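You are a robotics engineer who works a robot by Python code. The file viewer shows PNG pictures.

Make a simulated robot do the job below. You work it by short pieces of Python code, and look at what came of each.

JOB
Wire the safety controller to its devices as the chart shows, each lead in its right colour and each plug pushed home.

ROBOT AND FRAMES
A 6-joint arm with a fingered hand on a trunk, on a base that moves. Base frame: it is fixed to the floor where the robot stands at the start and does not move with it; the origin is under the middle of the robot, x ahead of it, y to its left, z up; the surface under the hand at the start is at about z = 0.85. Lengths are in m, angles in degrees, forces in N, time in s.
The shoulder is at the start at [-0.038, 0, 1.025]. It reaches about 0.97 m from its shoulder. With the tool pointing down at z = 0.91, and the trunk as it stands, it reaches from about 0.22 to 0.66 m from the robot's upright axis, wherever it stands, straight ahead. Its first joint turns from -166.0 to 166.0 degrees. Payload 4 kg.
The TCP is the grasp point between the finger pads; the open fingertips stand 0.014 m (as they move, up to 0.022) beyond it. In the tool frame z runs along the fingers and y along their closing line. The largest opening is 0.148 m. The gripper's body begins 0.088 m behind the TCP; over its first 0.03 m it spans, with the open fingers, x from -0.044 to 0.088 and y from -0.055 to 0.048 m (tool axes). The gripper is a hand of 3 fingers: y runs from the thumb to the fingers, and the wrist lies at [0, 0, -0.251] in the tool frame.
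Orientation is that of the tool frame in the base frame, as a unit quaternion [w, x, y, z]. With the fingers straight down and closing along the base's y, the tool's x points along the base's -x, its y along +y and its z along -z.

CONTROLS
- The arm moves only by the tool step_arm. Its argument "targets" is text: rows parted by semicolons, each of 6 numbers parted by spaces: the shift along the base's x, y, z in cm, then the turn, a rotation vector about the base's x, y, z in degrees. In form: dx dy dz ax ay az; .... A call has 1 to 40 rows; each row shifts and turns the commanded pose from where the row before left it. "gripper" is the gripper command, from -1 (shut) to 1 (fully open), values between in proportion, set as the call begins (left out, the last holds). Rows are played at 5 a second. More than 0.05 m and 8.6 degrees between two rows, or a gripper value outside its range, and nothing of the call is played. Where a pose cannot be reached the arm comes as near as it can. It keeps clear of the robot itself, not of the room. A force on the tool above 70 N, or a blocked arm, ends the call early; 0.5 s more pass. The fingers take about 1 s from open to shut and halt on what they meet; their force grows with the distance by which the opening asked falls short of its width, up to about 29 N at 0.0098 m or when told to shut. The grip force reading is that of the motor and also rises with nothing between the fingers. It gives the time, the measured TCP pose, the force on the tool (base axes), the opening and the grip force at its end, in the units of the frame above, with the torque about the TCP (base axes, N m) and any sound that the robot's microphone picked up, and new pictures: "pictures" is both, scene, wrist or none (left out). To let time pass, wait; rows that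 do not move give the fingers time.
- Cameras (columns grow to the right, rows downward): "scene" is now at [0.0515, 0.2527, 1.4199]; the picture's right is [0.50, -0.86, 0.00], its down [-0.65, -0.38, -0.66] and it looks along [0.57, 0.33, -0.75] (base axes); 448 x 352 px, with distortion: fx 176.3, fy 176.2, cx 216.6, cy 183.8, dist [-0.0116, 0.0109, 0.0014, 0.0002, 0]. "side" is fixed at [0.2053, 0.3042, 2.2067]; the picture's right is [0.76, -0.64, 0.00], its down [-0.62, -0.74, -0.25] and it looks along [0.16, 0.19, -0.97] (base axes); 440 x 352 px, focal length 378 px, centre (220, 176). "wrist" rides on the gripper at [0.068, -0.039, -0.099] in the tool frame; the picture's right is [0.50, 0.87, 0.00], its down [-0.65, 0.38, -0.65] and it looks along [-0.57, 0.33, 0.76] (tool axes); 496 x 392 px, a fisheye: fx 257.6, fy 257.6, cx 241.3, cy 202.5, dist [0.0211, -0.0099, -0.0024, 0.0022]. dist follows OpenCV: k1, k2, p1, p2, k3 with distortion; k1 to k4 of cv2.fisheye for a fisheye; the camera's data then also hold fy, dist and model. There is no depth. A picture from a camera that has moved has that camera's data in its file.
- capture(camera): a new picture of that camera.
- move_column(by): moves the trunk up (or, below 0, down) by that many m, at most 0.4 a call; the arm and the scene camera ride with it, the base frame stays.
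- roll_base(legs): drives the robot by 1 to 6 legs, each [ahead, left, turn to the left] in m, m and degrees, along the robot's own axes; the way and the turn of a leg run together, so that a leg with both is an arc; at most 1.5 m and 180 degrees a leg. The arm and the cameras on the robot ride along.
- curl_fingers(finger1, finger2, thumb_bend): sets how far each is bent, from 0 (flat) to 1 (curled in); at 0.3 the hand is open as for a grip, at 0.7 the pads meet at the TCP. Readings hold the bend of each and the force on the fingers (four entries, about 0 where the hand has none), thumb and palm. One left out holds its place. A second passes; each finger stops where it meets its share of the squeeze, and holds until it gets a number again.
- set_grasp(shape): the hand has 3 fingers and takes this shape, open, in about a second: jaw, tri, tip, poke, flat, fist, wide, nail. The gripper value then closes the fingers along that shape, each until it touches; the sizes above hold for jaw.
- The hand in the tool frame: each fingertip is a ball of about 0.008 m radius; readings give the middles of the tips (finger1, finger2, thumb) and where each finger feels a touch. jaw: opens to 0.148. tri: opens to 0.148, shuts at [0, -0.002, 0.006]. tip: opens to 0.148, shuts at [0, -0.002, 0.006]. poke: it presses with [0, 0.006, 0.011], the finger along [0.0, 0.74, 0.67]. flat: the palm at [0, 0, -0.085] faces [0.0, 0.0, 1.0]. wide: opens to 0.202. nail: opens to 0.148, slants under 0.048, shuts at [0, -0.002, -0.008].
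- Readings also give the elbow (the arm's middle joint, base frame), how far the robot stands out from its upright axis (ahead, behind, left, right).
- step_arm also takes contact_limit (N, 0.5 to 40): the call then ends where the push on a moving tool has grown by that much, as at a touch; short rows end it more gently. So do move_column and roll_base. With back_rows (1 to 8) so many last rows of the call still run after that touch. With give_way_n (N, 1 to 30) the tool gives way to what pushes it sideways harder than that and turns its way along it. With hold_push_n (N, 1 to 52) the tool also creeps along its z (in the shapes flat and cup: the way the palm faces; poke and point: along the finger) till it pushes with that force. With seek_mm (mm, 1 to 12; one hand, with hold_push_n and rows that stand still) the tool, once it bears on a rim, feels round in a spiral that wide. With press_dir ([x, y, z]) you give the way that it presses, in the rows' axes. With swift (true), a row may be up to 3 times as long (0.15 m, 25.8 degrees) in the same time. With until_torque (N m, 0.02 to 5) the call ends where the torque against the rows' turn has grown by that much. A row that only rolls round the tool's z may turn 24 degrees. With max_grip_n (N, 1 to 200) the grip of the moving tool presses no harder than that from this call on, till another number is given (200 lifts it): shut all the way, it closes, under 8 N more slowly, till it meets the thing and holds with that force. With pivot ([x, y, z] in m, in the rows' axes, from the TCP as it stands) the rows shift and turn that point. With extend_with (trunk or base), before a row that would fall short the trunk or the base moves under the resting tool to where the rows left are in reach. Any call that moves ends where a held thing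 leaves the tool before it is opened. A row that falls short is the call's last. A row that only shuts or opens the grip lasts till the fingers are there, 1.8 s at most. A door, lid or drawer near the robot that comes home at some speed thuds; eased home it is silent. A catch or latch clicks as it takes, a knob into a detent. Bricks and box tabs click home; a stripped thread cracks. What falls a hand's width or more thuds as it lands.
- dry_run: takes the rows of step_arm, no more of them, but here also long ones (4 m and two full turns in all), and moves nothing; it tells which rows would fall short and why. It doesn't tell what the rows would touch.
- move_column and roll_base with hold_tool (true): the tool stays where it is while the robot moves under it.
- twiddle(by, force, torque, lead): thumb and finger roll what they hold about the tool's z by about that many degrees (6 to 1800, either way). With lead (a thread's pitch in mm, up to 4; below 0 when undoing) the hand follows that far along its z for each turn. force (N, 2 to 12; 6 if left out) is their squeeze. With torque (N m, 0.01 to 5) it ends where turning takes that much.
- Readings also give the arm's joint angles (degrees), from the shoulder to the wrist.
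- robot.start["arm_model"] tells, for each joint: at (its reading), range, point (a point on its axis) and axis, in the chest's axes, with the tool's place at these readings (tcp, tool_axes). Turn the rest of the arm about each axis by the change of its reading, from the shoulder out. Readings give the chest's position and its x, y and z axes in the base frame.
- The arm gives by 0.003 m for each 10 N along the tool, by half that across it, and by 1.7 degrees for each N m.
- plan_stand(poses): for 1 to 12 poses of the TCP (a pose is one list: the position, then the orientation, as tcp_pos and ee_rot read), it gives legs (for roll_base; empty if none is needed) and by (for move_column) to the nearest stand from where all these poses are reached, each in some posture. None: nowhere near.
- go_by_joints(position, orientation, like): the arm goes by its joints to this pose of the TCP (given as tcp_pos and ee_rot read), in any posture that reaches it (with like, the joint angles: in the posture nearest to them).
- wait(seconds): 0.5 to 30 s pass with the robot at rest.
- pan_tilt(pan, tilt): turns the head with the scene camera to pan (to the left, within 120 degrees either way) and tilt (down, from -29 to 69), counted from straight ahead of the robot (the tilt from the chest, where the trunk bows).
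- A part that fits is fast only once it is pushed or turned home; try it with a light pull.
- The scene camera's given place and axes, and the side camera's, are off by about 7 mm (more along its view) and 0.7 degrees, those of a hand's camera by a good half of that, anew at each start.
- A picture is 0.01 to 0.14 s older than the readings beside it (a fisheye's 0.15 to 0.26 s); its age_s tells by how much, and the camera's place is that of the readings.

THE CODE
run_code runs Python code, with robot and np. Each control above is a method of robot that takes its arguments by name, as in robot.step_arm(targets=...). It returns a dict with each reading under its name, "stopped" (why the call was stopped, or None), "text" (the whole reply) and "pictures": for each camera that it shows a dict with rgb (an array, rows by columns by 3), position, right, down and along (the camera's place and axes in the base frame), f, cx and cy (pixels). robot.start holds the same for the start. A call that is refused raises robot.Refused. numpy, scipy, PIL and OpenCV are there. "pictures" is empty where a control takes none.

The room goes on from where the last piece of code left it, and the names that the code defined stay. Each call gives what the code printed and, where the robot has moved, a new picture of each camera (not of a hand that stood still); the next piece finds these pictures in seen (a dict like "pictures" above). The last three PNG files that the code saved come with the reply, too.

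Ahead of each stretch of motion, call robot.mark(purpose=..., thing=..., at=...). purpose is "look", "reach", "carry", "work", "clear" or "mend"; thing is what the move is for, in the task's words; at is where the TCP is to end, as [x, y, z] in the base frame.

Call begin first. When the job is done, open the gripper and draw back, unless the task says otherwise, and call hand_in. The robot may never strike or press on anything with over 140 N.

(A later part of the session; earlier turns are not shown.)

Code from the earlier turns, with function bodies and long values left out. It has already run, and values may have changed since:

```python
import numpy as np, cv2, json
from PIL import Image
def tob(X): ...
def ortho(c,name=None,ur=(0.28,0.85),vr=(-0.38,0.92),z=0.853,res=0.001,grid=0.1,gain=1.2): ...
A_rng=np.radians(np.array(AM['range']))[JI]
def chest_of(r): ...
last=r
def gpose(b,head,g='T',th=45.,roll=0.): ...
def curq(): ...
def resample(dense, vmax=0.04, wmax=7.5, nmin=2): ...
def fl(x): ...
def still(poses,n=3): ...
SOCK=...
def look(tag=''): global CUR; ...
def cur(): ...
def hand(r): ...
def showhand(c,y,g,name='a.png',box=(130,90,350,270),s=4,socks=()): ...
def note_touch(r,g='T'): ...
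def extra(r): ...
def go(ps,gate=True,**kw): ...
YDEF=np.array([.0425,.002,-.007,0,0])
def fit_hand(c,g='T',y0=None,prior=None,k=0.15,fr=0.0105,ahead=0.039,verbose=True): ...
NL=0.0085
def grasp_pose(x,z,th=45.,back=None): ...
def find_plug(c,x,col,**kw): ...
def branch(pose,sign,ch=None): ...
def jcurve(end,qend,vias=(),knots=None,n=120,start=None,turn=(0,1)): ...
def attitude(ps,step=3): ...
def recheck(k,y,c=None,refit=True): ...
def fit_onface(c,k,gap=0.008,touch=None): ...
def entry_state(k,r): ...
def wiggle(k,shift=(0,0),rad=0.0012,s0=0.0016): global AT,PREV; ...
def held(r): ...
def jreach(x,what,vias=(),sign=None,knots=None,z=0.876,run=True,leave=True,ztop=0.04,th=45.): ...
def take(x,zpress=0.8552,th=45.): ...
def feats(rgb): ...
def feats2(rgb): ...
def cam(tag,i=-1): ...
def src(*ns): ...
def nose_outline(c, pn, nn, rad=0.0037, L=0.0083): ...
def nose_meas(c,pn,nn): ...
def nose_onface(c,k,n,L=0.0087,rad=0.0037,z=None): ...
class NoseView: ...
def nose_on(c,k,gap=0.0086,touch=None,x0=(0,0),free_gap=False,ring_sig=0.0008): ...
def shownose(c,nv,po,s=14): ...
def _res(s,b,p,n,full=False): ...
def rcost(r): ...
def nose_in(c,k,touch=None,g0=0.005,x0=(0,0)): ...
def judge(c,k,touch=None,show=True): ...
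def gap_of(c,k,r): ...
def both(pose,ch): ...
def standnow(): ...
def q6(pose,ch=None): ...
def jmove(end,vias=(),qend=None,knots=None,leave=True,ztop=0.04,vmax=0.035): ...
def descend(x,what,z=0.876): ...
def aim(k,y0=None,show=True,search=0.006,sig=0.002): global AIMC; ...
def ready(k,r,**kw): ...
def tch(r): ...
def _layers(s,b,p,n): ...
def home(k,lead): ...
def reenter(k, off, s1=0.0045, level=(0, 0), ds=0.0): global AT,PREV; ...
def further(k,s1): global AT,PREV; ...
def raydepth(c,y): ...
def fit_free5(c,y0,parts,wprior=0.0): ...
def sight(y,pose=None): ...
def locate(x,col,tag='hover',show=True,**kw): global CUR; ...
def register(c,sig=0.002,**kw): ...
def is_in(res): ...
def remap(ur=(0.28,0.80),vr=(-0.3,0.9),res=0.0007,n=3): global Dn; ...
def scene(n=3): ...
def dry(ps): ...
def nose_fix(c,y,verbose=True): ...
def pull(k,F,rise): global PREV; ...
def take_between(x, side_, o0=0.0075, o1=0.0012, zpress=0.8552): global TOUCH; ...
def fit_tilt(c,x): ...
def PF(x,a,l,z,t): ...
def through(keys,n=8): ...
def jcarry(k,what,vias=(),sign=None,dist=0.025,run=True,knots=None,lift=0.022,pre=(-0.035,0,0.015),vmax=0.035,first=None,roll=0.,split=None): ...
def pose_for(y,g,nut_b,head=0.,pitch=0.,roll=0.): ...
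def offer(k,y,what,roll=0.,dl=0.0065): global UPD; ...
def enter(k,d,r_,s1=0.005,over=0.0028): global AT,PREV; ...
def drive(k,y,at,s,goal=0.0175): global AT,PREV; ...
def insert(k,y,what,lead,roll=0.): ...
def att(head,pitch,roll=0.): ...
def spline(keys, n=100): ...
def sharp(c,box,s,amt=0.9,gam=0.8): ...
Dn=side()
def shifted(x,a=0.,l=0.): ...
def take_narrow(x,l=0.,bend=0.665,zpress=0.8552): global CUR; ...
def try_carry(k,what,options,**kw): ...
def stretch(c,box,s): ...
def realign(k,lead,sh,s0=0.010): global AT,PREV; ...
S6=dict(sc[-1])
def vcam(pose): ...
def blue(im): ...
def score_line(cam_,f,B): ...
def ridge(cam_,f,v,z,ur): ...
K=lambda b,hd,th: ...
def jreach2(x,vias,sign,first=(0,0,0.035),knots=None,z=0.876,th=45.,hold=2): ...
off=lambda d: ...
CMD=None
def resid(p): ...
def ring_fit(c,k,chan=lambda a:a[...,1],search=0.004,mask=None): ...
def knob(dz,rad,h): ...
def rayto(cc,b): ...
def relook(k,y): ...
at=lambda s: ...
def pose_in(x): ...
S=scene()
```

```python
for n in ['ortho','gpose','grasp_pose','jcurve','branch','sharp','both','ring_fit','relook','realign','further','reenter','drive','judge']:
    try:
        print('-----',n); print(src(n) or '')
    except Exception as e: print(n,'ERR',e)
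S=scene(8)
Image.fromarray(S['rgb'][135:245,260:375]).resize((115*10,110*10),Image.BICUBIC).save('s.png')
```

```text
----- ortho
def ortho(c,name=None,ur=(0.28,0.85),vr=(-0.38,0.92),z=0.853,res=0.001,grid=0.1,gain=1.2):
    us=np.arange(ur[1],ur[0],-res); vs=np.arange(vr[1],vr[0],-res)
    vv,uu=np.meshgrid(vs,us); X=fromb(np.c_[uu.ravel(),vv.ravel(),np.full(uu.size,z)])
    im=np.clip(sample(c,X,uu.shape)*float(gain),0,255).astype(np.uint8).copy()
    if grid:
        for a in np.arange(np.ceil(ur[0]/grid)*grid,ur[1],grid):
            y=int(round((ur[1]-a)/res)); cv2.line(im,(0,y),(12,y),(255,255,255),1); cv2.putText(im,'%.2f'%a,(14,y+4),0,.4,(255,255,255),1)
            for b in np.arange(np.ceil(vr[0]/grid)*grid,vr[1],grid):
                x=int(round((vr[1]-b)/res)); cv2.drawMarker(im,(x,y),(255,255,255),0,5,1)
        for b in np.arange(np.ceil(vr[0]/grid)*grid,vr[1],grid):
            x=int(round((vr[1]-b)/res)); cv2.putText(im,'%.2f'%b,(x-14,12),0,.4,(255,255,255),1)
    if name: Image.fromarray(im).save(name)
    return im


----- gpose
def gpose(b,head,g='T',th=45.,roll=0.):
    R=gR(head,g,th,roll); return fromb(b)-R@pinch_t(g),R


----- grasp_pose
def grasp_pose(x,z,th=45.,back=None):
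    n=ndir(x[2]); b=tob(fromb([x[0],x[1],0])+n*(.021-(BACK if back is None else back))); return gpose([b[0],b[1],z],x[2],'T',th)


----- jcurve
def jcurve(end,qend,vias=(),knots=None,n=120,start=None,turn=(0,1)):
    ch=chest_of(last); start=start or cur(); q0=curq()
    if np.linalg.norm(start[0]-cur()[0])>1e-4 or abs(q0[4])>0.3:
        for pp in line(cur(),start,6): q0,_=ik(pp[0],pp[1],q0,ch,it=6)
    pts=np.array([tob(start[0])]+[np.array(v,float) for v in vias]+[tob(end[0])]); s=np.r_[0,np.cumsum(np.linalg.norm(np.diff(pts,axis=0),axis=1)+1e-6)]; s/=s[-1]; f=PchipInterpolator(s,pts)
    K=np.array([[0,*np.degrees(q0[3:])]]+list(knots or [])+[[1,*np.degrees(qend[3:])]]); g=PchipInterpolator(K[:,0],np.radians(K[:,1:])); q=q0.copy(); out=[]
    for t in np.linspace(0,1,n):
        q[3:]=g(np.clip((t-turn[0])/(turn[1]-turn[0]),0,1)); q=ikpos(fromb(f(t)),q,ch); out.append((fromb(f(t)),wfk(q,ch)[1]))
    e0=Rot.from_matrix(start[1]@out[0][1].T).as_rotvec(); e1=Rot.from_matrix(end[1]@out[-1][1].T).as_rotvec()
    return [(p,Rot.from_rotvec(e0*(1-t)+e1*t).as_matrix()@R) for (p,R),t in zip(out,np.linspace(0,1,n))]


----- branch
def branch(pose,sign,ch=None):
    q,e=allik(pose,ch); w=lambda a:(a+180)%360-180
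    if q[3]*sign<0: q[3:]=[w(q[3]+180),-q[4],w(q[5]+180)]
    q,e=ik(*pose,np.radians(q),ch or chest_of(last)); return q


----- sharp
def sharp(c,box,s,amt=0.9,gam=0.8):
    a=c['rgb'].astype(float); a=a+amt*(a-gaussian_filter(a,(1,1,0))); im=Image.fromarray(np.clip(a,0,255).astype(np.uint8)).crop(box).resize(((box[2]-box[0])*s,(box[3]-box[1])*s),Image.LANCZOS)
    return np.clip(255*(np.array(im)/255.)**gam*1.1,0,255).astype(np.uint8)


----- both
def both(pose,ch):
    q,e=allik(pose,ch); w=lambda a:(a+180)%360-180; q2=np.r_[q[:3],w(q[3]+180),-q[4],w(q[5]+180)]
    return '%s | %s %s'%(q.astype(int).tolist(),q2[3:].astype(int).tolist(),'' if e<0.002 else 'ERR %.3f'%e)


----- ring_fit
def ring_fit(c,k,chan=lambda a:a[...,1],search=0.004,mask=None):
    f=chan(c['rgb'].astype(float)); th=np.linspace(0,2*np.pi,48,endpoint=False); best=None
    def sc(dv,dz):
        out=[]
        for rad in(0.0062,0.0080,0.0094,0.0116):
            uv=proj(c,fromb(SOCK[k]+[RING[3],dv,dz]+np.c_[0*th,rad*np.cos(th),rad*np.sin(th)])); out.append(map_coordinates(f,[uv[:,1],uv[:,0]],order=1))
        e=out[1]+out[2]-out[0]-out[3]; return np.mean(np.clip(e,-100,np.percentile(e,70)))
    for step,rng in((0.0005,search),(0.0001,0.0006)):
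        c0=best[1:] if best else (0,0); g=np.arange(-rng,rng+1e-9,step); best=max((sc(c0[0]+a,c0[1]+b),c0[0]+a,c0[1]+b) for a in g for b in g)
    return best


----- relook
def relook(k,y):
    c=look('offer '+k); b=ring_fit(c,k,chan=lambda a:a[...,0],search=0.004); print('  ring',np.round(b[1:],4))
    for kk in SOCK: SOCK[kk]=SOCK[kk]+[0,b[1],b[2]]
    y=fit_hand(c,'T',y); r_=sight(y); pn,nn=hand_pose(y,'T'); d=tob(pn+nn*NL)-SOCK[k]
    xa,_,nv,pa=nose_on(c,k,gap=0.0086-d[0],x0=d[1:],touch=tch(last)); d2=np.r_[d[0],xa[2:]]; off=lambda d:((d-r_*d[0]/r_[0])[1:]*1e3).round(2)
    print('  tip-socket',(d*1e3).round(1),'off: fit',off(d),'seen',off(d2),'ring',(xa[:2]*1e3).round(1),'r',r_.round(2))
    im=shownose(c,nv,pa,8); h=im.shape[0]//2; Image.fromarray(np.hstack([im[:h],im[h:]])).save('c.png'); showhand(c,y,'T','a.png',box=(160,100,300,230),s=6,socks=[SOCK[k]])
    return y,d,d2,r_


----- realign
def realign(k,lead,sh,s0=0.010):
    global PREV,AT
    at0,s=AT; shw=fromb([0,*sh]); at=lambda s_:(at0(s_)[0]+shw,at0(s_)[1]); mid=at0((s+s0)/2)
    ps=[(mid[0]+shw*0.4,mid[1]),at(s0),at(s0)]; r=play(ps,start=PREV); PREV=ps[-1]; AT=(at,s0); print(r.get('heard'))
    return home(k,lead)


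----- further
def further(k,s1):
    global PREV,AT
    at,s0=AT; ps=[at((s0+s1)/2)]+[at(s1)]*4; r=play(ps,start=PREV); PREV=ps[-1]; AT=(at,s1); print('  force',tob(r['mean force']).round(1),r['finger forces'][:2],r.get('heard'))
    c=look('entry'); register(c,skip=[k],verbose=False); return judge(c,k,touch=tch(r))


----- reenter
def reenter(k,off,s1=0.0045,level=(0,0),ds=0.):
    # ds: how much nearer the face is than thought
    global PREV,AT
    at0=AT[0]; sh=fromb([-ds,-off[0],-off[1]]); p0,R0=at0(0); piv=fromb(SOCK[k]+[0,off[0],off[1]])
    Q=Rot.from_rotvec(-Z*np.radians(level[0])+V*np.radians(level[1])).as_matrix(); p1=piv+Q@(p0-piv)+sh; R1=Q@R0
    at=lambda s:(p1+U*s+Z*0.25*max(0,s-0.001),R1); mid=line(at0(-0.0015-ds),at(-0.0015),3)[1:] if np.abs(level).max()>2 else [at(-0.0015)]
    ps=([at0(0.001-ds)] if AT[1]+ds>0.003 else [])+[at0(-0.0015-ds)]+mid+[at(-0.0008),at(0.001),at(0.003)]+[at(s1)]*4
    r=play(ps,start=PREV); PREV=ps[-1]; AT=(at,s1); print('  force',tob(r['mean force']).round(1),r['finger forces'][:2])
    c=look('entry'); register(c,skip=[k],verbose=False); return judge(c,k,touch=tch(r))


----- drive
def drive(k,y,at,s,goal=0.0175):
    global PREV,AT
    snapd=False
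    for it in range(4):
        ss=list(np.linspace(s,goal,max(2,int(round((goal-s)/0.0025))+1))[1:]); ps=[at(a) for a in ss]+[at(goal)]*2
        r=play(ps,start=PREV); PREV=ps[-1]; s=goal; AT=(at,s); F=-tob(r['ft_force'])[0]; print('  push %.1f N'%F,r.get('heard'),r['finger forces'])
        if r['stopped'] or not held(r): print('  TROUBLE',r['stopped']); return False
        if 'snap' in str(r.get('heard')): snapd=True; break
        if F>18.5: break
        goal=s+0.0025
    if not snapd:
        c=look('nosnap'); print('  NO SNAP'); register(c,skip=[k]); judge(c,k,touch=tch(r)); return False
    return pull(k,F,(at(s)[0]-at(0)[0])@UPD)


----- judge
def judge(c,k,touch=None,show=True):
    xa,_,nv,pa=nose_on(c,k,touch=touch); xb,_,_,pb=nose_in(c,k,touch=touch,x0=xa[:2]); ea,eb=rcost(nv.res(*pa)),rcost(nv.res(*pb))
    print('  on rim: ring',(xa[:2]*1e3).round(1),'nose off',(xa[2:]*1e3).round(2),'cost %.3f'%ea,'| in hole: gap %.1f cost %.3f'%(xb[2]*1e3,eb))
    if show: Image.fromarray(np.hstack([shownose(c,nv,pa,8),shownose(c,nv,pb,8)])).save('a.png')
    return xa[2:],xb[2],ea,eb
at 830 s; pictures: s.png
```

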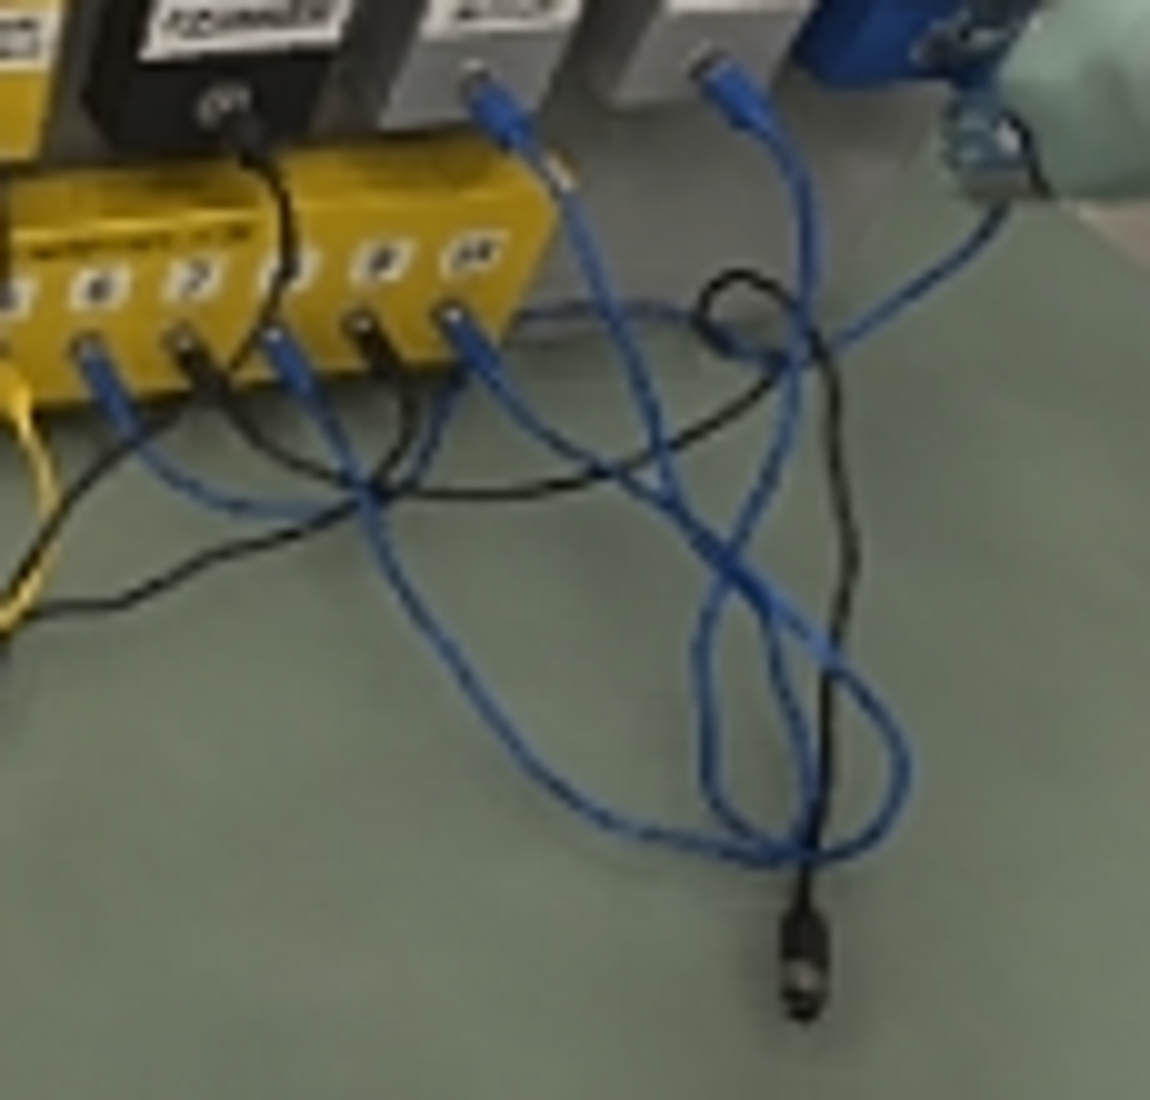

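```python
x0=np.array([0.443,0.067,145.])
print(last.keys())
print('J',np.degrees(curq()).round(1),'tcp',tob(cur()[0]).round(3),'CMD',None if CMD is None else tob(CMD[0]).round(3))
print(both(grasp_pose(x0,0.876),chest_of(last)))
for vias in([[0.56,-0.05,1.04],[0.47,0.02,0.98]],[[0.58,-0.07,1.05],[0.48,0.0,1.0]]):
    ps=jreach(x0,'black lead, port 7 to curtain sender',vias=vias,sign=1,run=False); print(dry(ps))
    print([ (tob(p).round(2).tolist(),tob(p-0.251*R[:,2]).round(2).tolist()) for p,R in ps[::3]])
```

```text
dict_keys(['stopped', 'text', 'time', 'tcp_pos', 'ee_rot', 'ft_force', 'mean force', 'torque', 'opening', 'grip_force', 'shape', 'bend', 'finger forces', 'fingertips', 'touch', 'joint angles', 'elbow', "joints allow a turn about the tool's z of", 'trunk travel left (down, up)', 'robot x, y, heading', 'stands out', 'chest position', 'chest axes', 'head pan, tilt', 'pictures'])
J [43.5 27.8 80.3 65.9 20.7 73.6] tcp [ 0.705 -0.094  1.043] CMD [ 0.702 -0.094  1.044]
[40, 50, 58, 2, 108, -7] | [-178, -108, 173] 
  clearance palm, wrist, camera, thumb [0.07  0.093 0.067 0.02 ] lowest tcp 0.887
  head/pitch/roll [(0, 2, -29), (14, -7, -36), (38, -24, -31), (69, -33, -18), (103, -28, -5), (129, -13, 0), (145, 0, 0), (145, 0, 0)]
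rows 29 endJ [ 40.  50.  58.   2. 108.  -7.] margin [110.  68.  56.  98.   6.  97.] min|J6| 21 err 0.0000 wrist umax 0.603
  DRY: every row is in reach
True
[([0.71, -0.09, 1.04], [0.52, -0.01, 1.19]), ([0.66, -0.09, 1.08], [0.48, -0.02, 1.24]), ([0.61, -0.08, 1.07], [0.45, -0.04, 1.26]), ([0.57, -0.06, 1.04], [0.44, -0.05, 1.26]), ([0.53, -0.03, 1.02], [0.44, -0.06, 1.26]), ([0.49, -0.0, 1.0], [0.46, -0.07, 1.24]), ([0.47, 0.03, 0.97], [0.51, -0.06, 1.2]), ([0.46, 0.06, 0.94], [0.56, -0.05, 1.14]), ([0.46, 0.06, 0.89], [0.6, -0.04, 1.06]), ([0.46, 0.06, 0.89], [0.6, -0.04, 1.06])]
  clearance palm, wrist, camera, thumb [0.07  0.093 0.067 0.02 ] lowest tcp 0.887
  head/pitch/roll [(0, 2, -29), (14, -7, -36), (38, -24, -31), (69, -33, -17), (103, -28, -5), (129, -13, 0), (145, 0, 0), (145, 0, 0)]
rows 29 endJ [ 40.  50.  58.   2. 108.  -7.] margin [109.  68.  56.  98.   6.  97.] min|J6| 21 err 0.0000 wrist umax 0.603
  DRY: every row is in reach
True
[([0.71, -0.09, 1.04], [0.52, -0.01, 1.19]), ([0.66, -0.09, 1.08], [0.48, -0.02, 1.24]), ([0.61, -0.08, 1.07], [0.45, -0.04, 1.25]), ([0.56, -0.06, 1.04], [0.43, -0.06, 1.26]), ([0.52, -0.03, 1.02], [0.43, -0.06, 1.26]), ([0.48, -0.0, 1.0], [0.46, -0.07, 1.24]), ([0.47, 0.03, 0.97], [0.51, -0.06, 1.21]), ([0.46, 0.06, 0.94], [0.56, -0.05, 1.14]), ([0.46, 0.06, 0.89], [0.6, -0.04, 1.06]), ([0.46, 0.06, 0.89], [0.6, -0.04, 1.06])]
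at 830 s; pictures: scene, wrist, side
```

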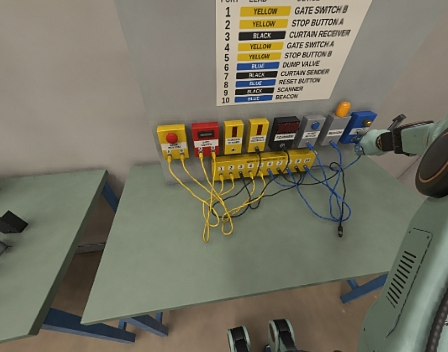

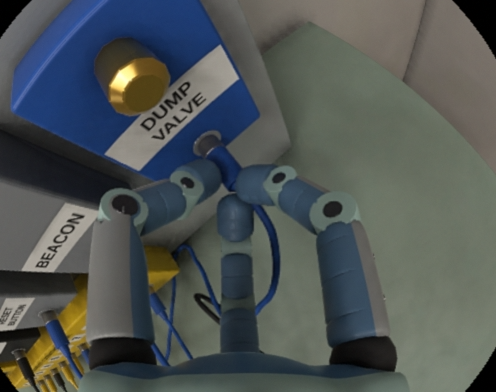

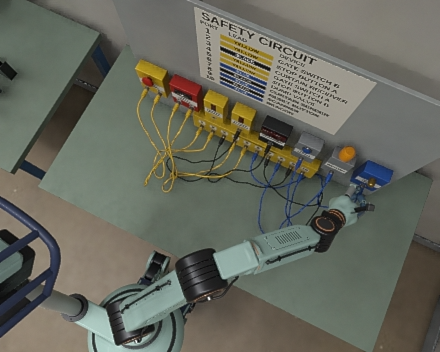

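```python
ch=chest_of(last)
for b,hd,th in(([0.445,0.066,0.856],145,45),([0.445,0.066,0.856],152,45),([0.43,0.12,0.885],130,45),([0.44,0.2,0.89],115,45),([0.46,0.3,0.90],115,45),([0.48,0.38,0.93],115,45),([0.52,0.45,0.98],105,45),([0.58,0.47,1.03],80,45),([0.64,0.46,1.05],40,45)):
    print(b,hd,both(gpose(b,hd,'T',th),ch))
for rl in(0,15,25,35):
    print(rl,both(pose_for(YDEF,'T',SOCK['send']+[-0.025-NL,0,0.001],roll=rl),ch))
print(np.degrees(A_rng).round())
```

```text
[0.445, 0.066, 0.856] 145 [39, 49, 65, 2, 103, -7] | [-178, -103, 173] 
[0.445, 0.066, 0.856] 152 [38, 48, 66, -2, 102, -12] | [178, -102, 168] 
[0.43, 0.12, 0.885] 130 [41, 39, 80, 12, 98, 3] | [-168, -98, -177] 
[0.44, 0.2, 0.89] 115 [39, 31, 95, 23, 90, 15] | [-157, -90, -165] 
[0.46, 0.3, 0.9] 115 [28, 24, 103, 29, 84, 21] | [-151, -84, -159] 
[0.48, 0.38, 0.93] 115 [19, 19, 105, 34, 83, 30] | [-146, -83, -150] 
[0.52, 0.45, 0.98] 105 [11, 14, 103, 42, 80, 45] | [-138, -80, -135] 
[0.58, 0.47, 1.03] 80 [10, 8, 103, 51, 69, 66] | [-129, -69, -114] 
[0.64, 0.46, 1.05] 40 [4, 0, 111, 56, 37, 96] | [-124, -37, -84] 
0 [-8, 0, 113, -30, 13, -146] | [150, -13, 34] 
15 [-1, 0, 114, 50, 13, 142] | [-130, -13, -38] 
25 [4, 2, 115, 75, 22, 122] | [-105, -22, -58] 
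35 [8, 3, 115, 87, 31, 116] | [-93, -31, -64] 
[[-164.  164.]
 [ -84.  118.]
 [   2.  147.]
 [-164.  164.]
 [-115.  115.]
 [-172.  172.]]
at 830 s; pictures: none, as the robot has not moved
```

```python
r=jreach(x0,'black lead, port 7 to curtain sender',vias=[[0.56,-0.05,1.04],[0.47,0.02,0.98]],sign=1)
print(extra(r))
x=locate(x0,'k',ru=0.02,rh=24)
```

```text
clearance palm, wrist, camera, thumb [0.07  0.093 0.067 0.02 ] lowest tcp 0.887
  head/pitch/roll [(0, 2, -29), (14, -7, -36), (38, -24, -31), (69, -33, -18), (103, -28, -5), (129, -13, 0), (145, 0, 0), (145, 0, 0)]
rows 29 endJ [ 40.  50.  58.   2. 108.  -7.] margin [110.  68.  56.  98.   6.  97.] min|J6| 21 err 0.0000 wrist umax 0.603
t 835.8 stop None tcpB [0.457  0.0556 0.8895] F [0.2 0.  0.9] J [39.8, 49.8, 58.7, 2.0, 107.6, -7.4]
  off [-0.3 -1.4  2.5] mm [-0.22 -0.37 -0.22] deg
{}
  plug [  0.4469   0.0738 144.638 ] e 0.017 dz -1.3 tips rel [[-43.3, -6.9, 19.7], [-43.0, 29.2, 19.8]]
at 836 s; pictures: scene, wrist, side, a.png
```

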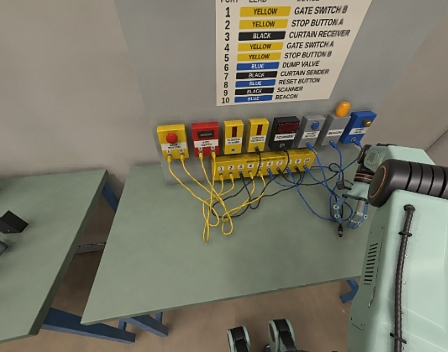

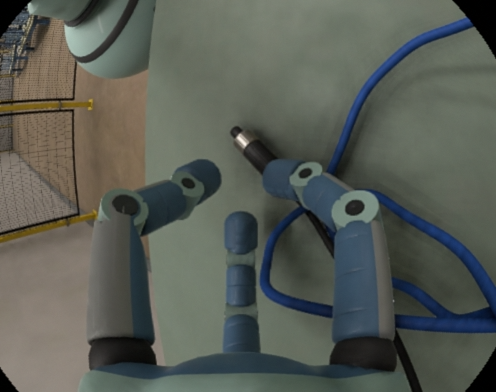

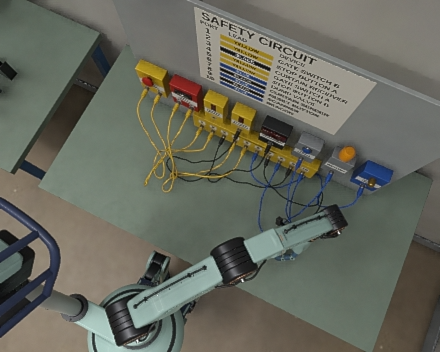

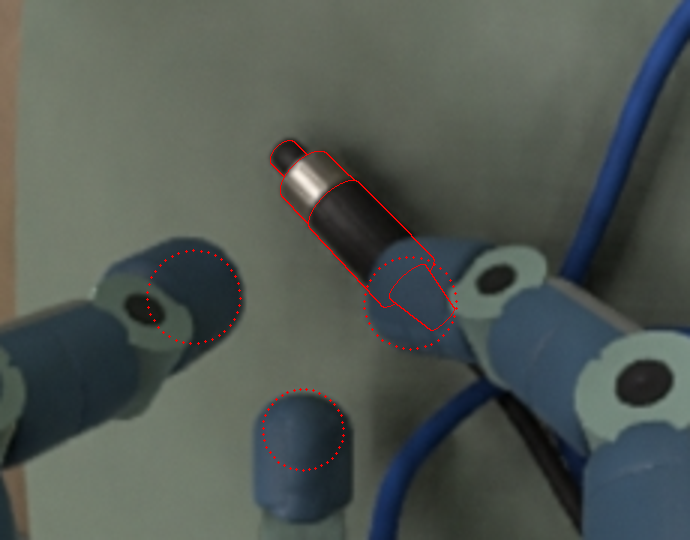

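```python
robot.mark(purpose="reach",thing='black lead, port 7 to curtain sender',at=fl(grasp_pose(x,0.8552)[0]))
r=take(x)
c=look('took'); y=fit_hand(c,'T',None); print('y',(y[:3]*1e3).round(1),y[3:].round(1),'YDEF',(YDEF[:3]*1e3).round(1),YDEF[3:]); showhand(c,y,'T','a.png',box=(150,95,330,265),s=4,socks=[])
```

```text
t 837.1 stop None tcpB [0.4617 0.0636 0.8701] F [ 0.7 -0.2  4.6] J [38.6, 51.4, 59.0, 2.5, 106.0, -6.2]
  off [ 0.5 -0.1  3.9] mm [-0.04 -0.05  0.14] deg
  pressed [1.8, 1.9] stop None
open 0.0114 grip 1.9 bend [0.7, 0.7, 0.63] ff [2.3, 2.2, 0.0, 0.1, 0.1, 0.0] tips [[0.0091, 0.004, 0.0028], [-0.0093, 0.0037, 0.0024], [-0.0002, -0.0211, 0.0058]] touch [[0.0037, 0.0054, 0.0068], [-0.0025, 0.0047, 0.0064], None] tq [-0.02, 0.0, -0.03]
open 0.008 grip 6.1 bend [0.71, 0.71, 0.63] ff [6.4, 6.0, 0.1, 0.1, 0.1, 0.1] tips [[0.0077, -0.0004, 0.0033], [-0.0083, 0.0003, 0.003], [-0.0002, -0.0211, 0.0058]] touch [[0.004, 0.0006, 0.007], [-0.0048, 0.0018, 0.0072], None] tq [-0.01, -0.01, -0.01]
  in hand: nut [42.4  0.8 -8.2] yaw,pitch [ 1.3 -4.5] ahead of touch 40.1 axis off touch [-0.4 -1.1] tip [50.9  1.  -8.9] e 0.021
y [42.4  0.8 -8.2] [ 1.3 -4.5] YDEF [42.5  2.  -7. ] [0. 0.]
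at 839 s; pictures: scene, wrist, side, a.png
```

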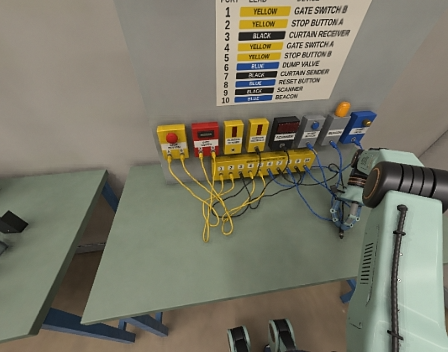

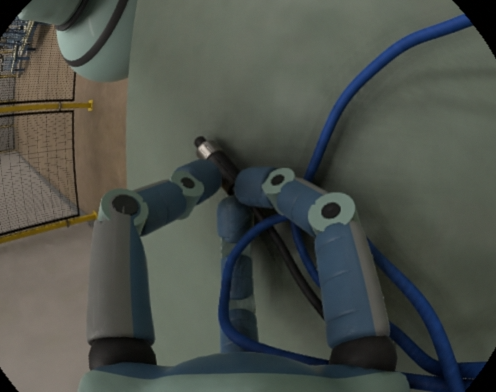

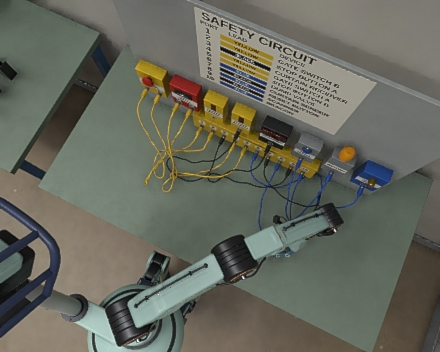

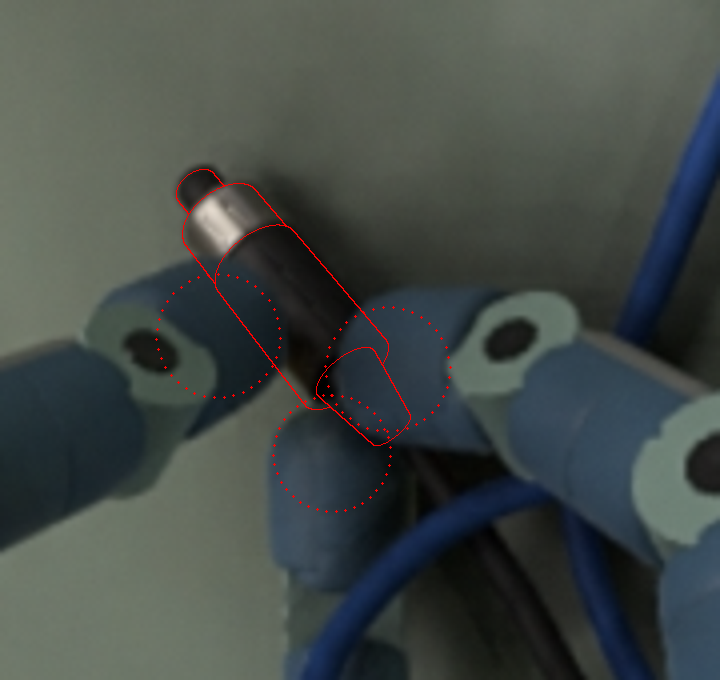

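```python
WH='black lead, port 7 to curtain sender'
p,R=cur()
keys=[(tob(p),R),K([0.447,0.078,0.872],143,45),K([0.437,0.115,0.882],134,45),K([0.445,0.18,0.892],126,45)]
ps=still(resample(spline(keys),0.018,4),3)
robot.mark(purpose="carry",thing=WH,at=fl(ps[-1][0]))
r=go(ps); hand(r); note_touch(r); print(tob(r['mean force']).round(2))
S=scene(4); Image.fromarray(S['rgb'][135:255,245:375]).resize((130*8,120*8),Image.BICUBIC).save('s.png')
c=look('pull1'); y=fit_hand(c,'T',y)
```

```text
rows 12 endJ [37. 34. 88. 17. 94.  9.] margin [124.  68.  59. 147.  10. 163.] min|J6| 94 err 0.0000 wrist umax 0.601
t 841.4 stop None tcpB [0.4437 0.1818 0.9051] F [0.5 0.2 0.5] J [36.8, 34.0, 87.3, 17.3, 94.9, 9.2]
  off [-0.2  0.2  2.1] mm [ 0.41 -0.02 -0.19] deg
open 0.008 grip 6.5 bend [0.71, 0.71, 0.63] ff [6.2, 6.4, 0.0, 0.0, 0.0, 0.1] tips [[0.0077, -0.0004, 0.0033], [-0.0077, 0.0009, 0.0026], [-0.0002, -0.0211, 0.0058]] touch [[0.0039, 0.0009, 0.0075], [-0.0038, 0.0007, 0.0081], None] tq [-0.03, 0.01, 0.01]
[ 0.37 -0.09 -0.04]
  in hand: nut [42.3  0.7 -8.5] yaw,pitch [ 1.1 -3. ] ahead of touch 37.4 axis off touch [ 0.  -0.5] tip [50.8  0.9 -9. ] e 0.022
at 841 s; pictures: scene, wrist, side, s.png
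```

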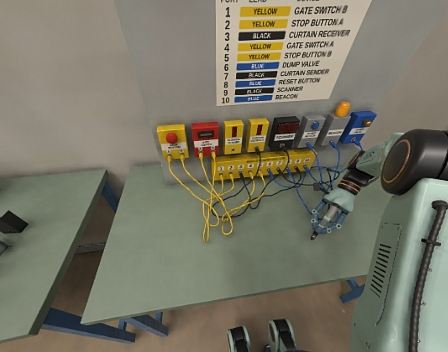

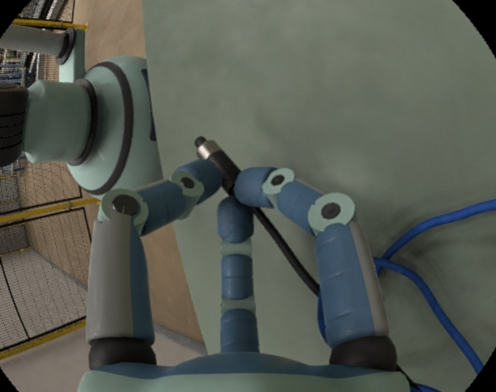

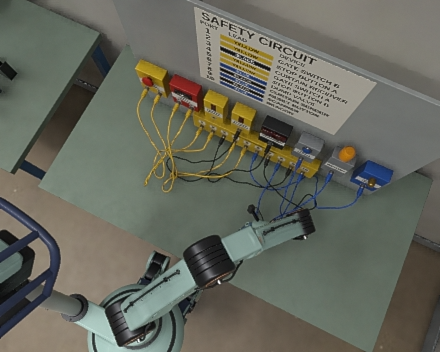

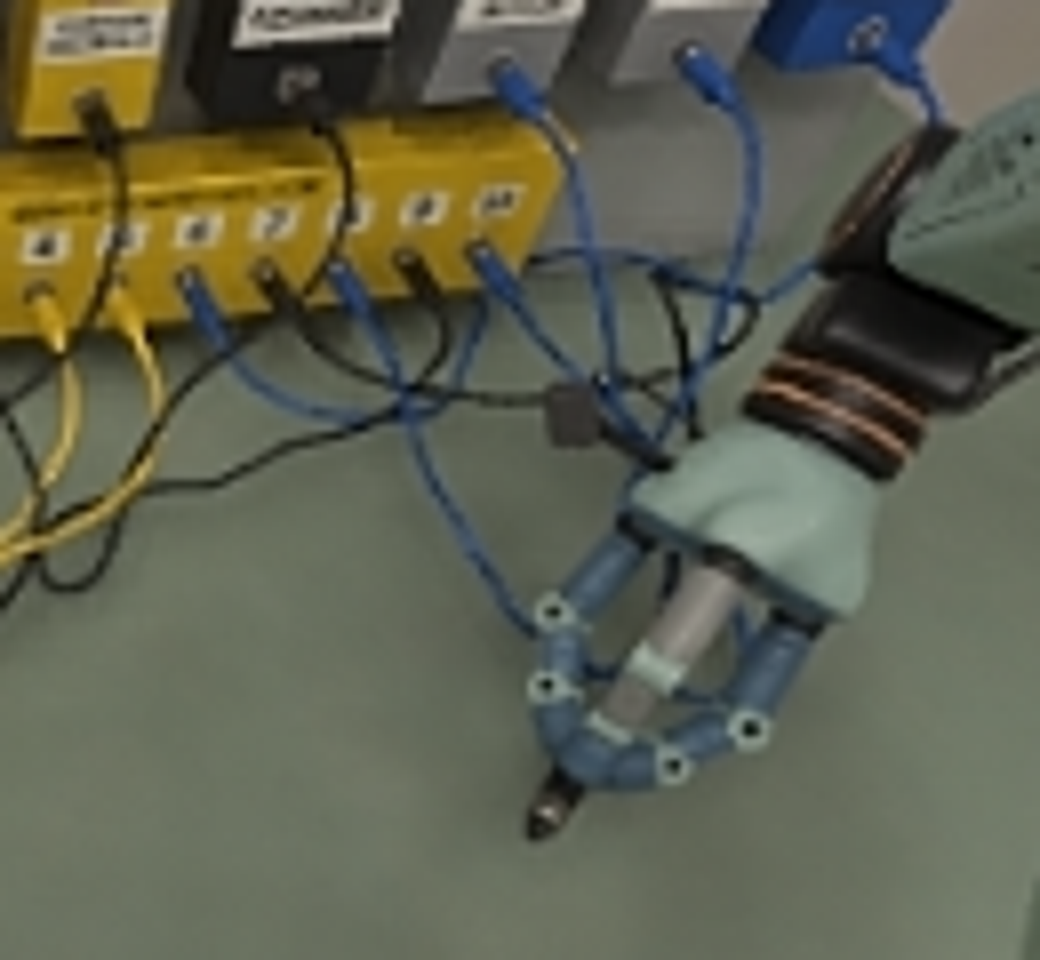

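```python
p,R=cur()
keys=[(tob(CMD[0]),CMD[1]),K([0.458,0.245,0.903],123,45),K([0.475,0.31,0.917],121,45)]
ps=still(resample(spline(keys),0.012,4),3)
robot.mark(purpose="carry",thing=WH,at=fl(ps[-1][0]))
r=go(ps,contact_limit=2.5); hand(r); note_touch(r); print(tob(r.get('mean force',r['ft_force'])).round(2),r.get('heard'))
S=scene(4); Image.fromarray(S['rgb'][135:255,235:375]).resize((140*8,120*8),Image.BICUBIC).save('s.png')
c=look('pull2'); y=fit_hand(c,'T',y)
```

```text
rows 16 endJ [25. 25. 98. 27. 88. 22.] margin [128.  85.  49. 137.  21. 150.] min|J6| 88 err 0.0000 wrist umax 0.565
t 847.7 stop None tcpB [0.4763 0.3137 0.9265] F [-0.1 -1.7 -0.5] J [24.4, 25.1, 97.5, 27.1, 88.5, 22.2]
  off [ 2.3  2.  -1.5] mm [0.06 0.05 0.03] deg
open 0.0081 grip 7.5 bend [0.71, 0.71, 0.63] ff [6.6, 7.2, 0.1, 0.0, 0.0, 0.0] tips [[0.0074, 0.0006, 0.0025], [-0.0077, 0.0009, 0.0026], [-0.0002, -0.0211, 0.0058]] touch [[0.004, 0.001, 0.0077], [-0.0032, 0.0021, 0.0077], None] tq [-0.02, -0.01, -0.02]
[ 0.47 -1.19 -0.33] None
  in hand: nut [42.3  0.7 -9.1] yaw,pitch [ 1.1 -3.5] ahead of touch 37.7 axis off touch [ 0.2 -0.5] tip [50.8  0.9 -9.6] e 0.023
at 848 s; pictures: scene, wrist, side, s.png
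```

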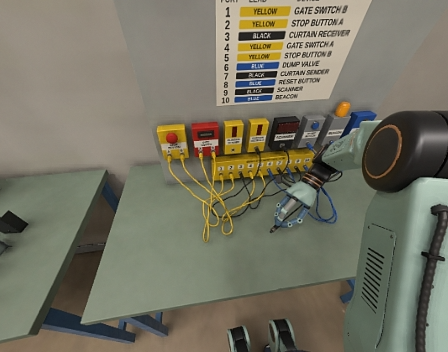

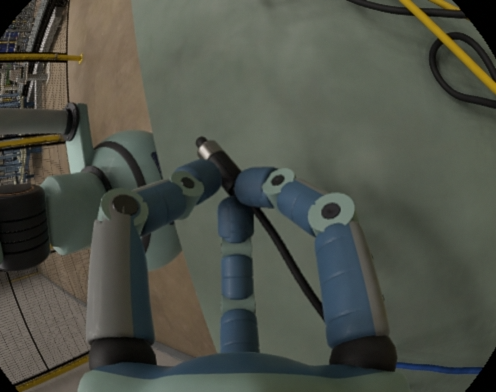

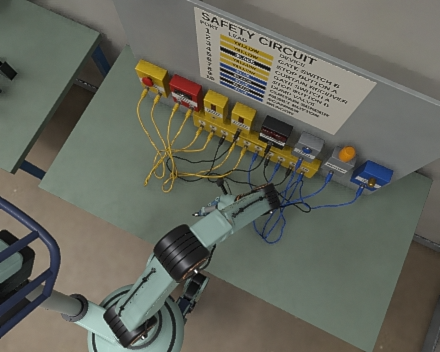

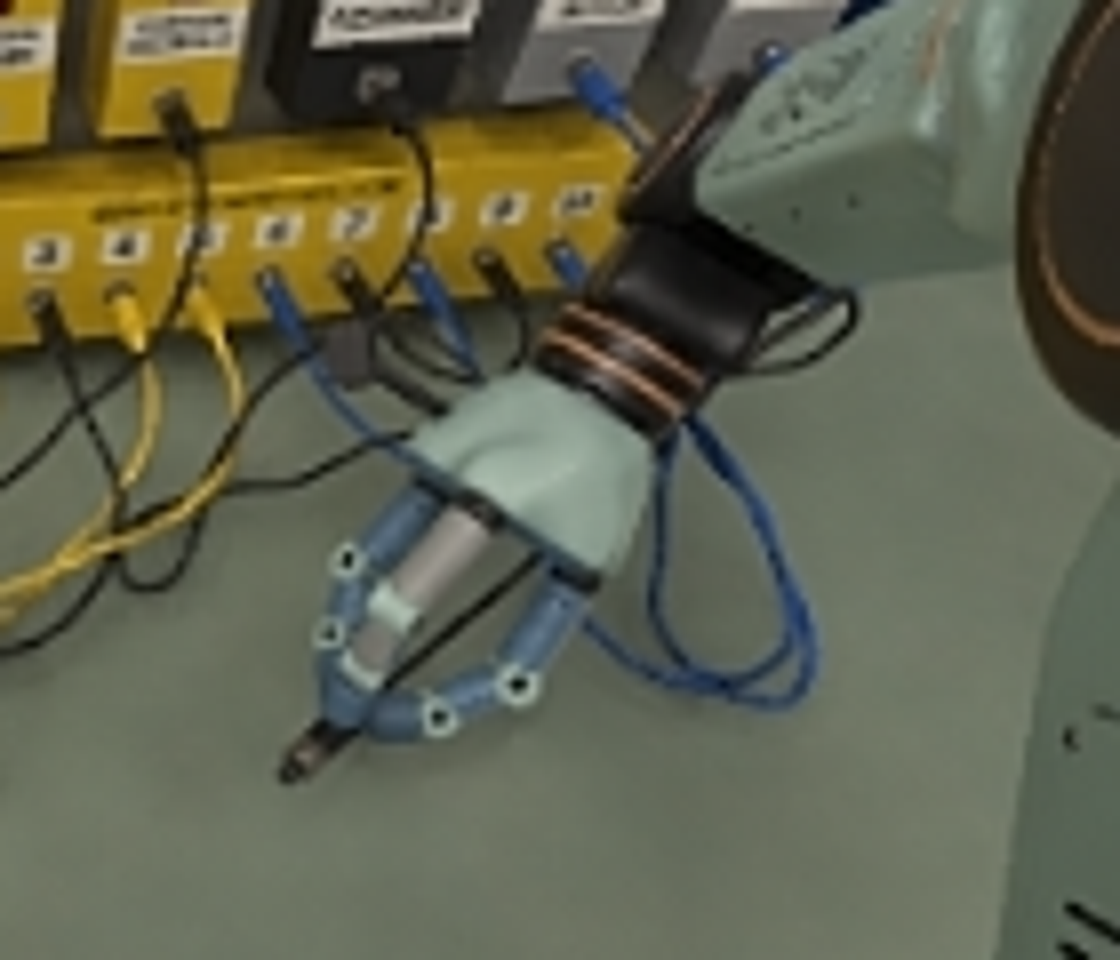

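```python
remap(ur=(0.40,0.84),vr=(-0.2,0.45),res=0.0005,n=8)
Image.fromarray(sharp(Dn,(245,160,375,250),9)).save('b.png')
```

```text
at 848 s; pictures: a.png, b.png
```

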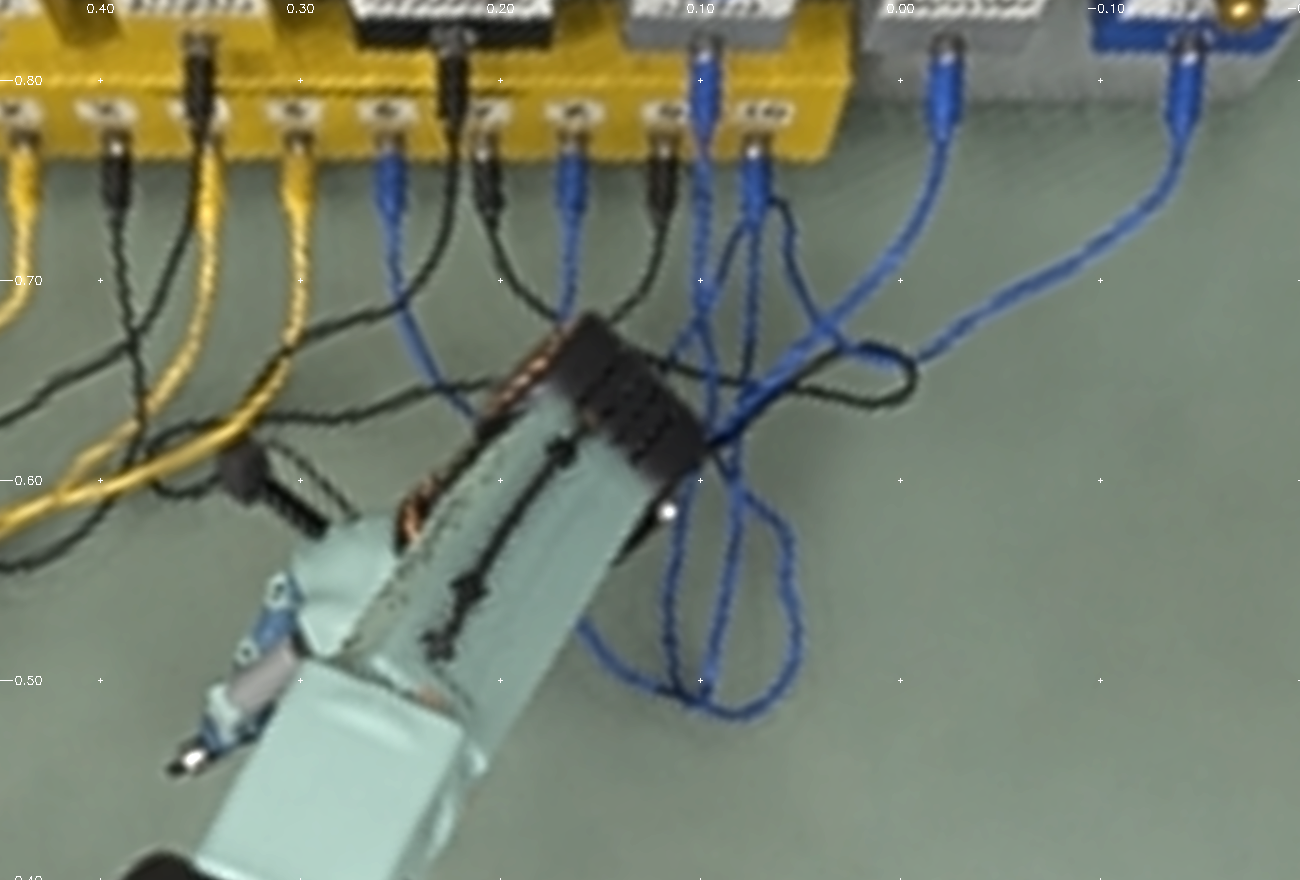

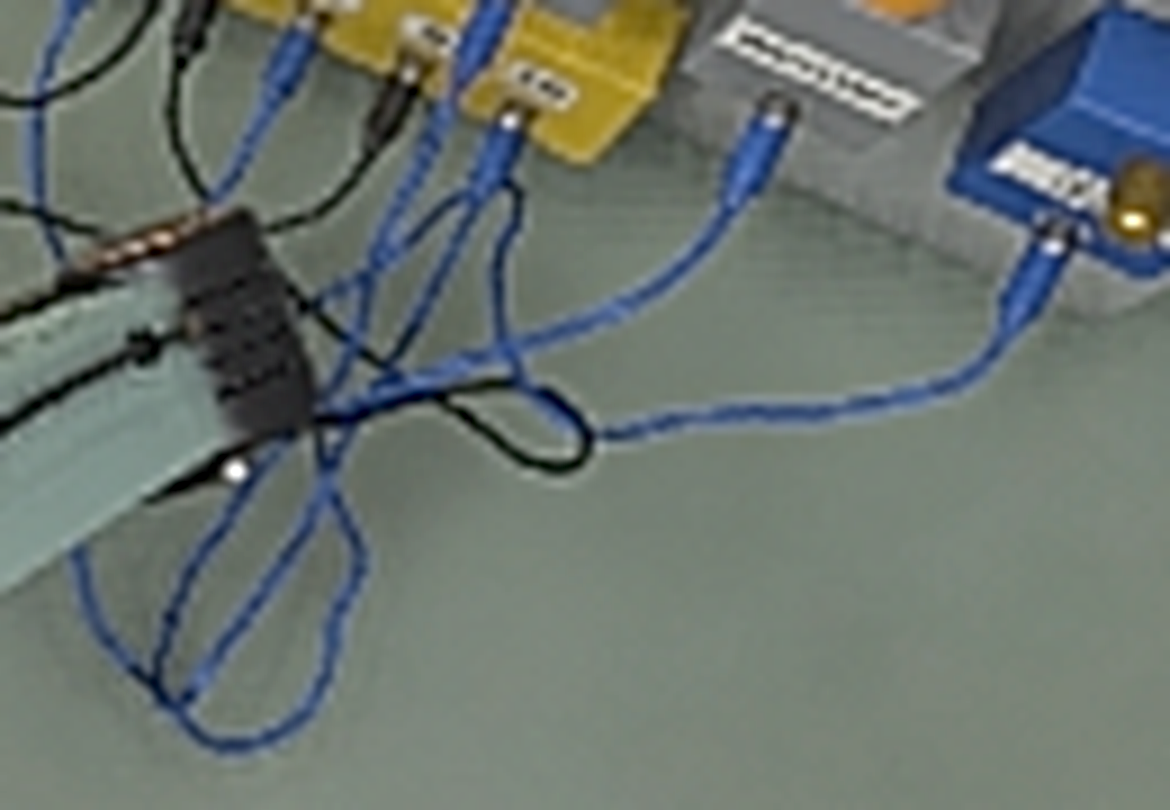

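```python
keys=[(tob(CMD[0]),CMD[1]),K([0.482,0.355,0.928],118,45),K([0.49,0.40,0.94],116,45)]
ps=still(resample(spline(keys),0.008,4),3)
robot.mark(purpose="carry",thing=WH,at=fl(ps[-1][0]))
r=go(ps,contact_limit=2.5); hand(r); note_touch(r); print(tob(r.get('mean force',r['ft_force'])).round(2),r.get('heard'))
c=look('pull3'); y=fit_hand(c,'T',y)
remap(ur=(0.40,0.84),vr=(-0.2,0.45),res=0.0005,n=8)
Image.fromarray(sharp(Dn,(245,160,375,250),9)).save('b.png')
```

```text
rows 16 endJ [ 16.  19. 103.  35.  84.  32.] margin [140.  94.  44. 129.  27. 140.] min|J6| 84 err 0.0000 wrist umax 0.567
t 852.5 stop None tcpB [0.4902 0.4021 0.9522] F [ 1.3 -2.4  0.2] J [15.4, 18.9, 102.5, 34.4, 83.9, 32.7]
  off [1.1 0.4 1.2] mm [-0.24  0.04  0.04] deg
open 0.0084 grip 8.3 bend [0.71, 0.71, 0.63] ff [7.4, 8.2, 0.0, 0.0, 0.0, 0.0] tips [[0.0074, 0.0006, 0.0025], [-0.0077, 0.0009, 0.0026], [-0.0002, -0.0211, 0.0058]] touch [[0.0038, 0.0009, 0.0078], [-0.0036, 0.0029, 0.0078], None] tq [-0.03, -0.03, 0.02]
[ 1.06 -2.75  0.16] None
  in hand: nut [42.   0.7 -9.4] yaw,pitch [ 1.2 -3.5] ahead of touch 37.5 axis off touch [ 0.1 -0.6] tip [50.5  0.9 -9.9] e 0.022
at 852 s; pictures: scene, wrist, side, a.png, b.png
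```

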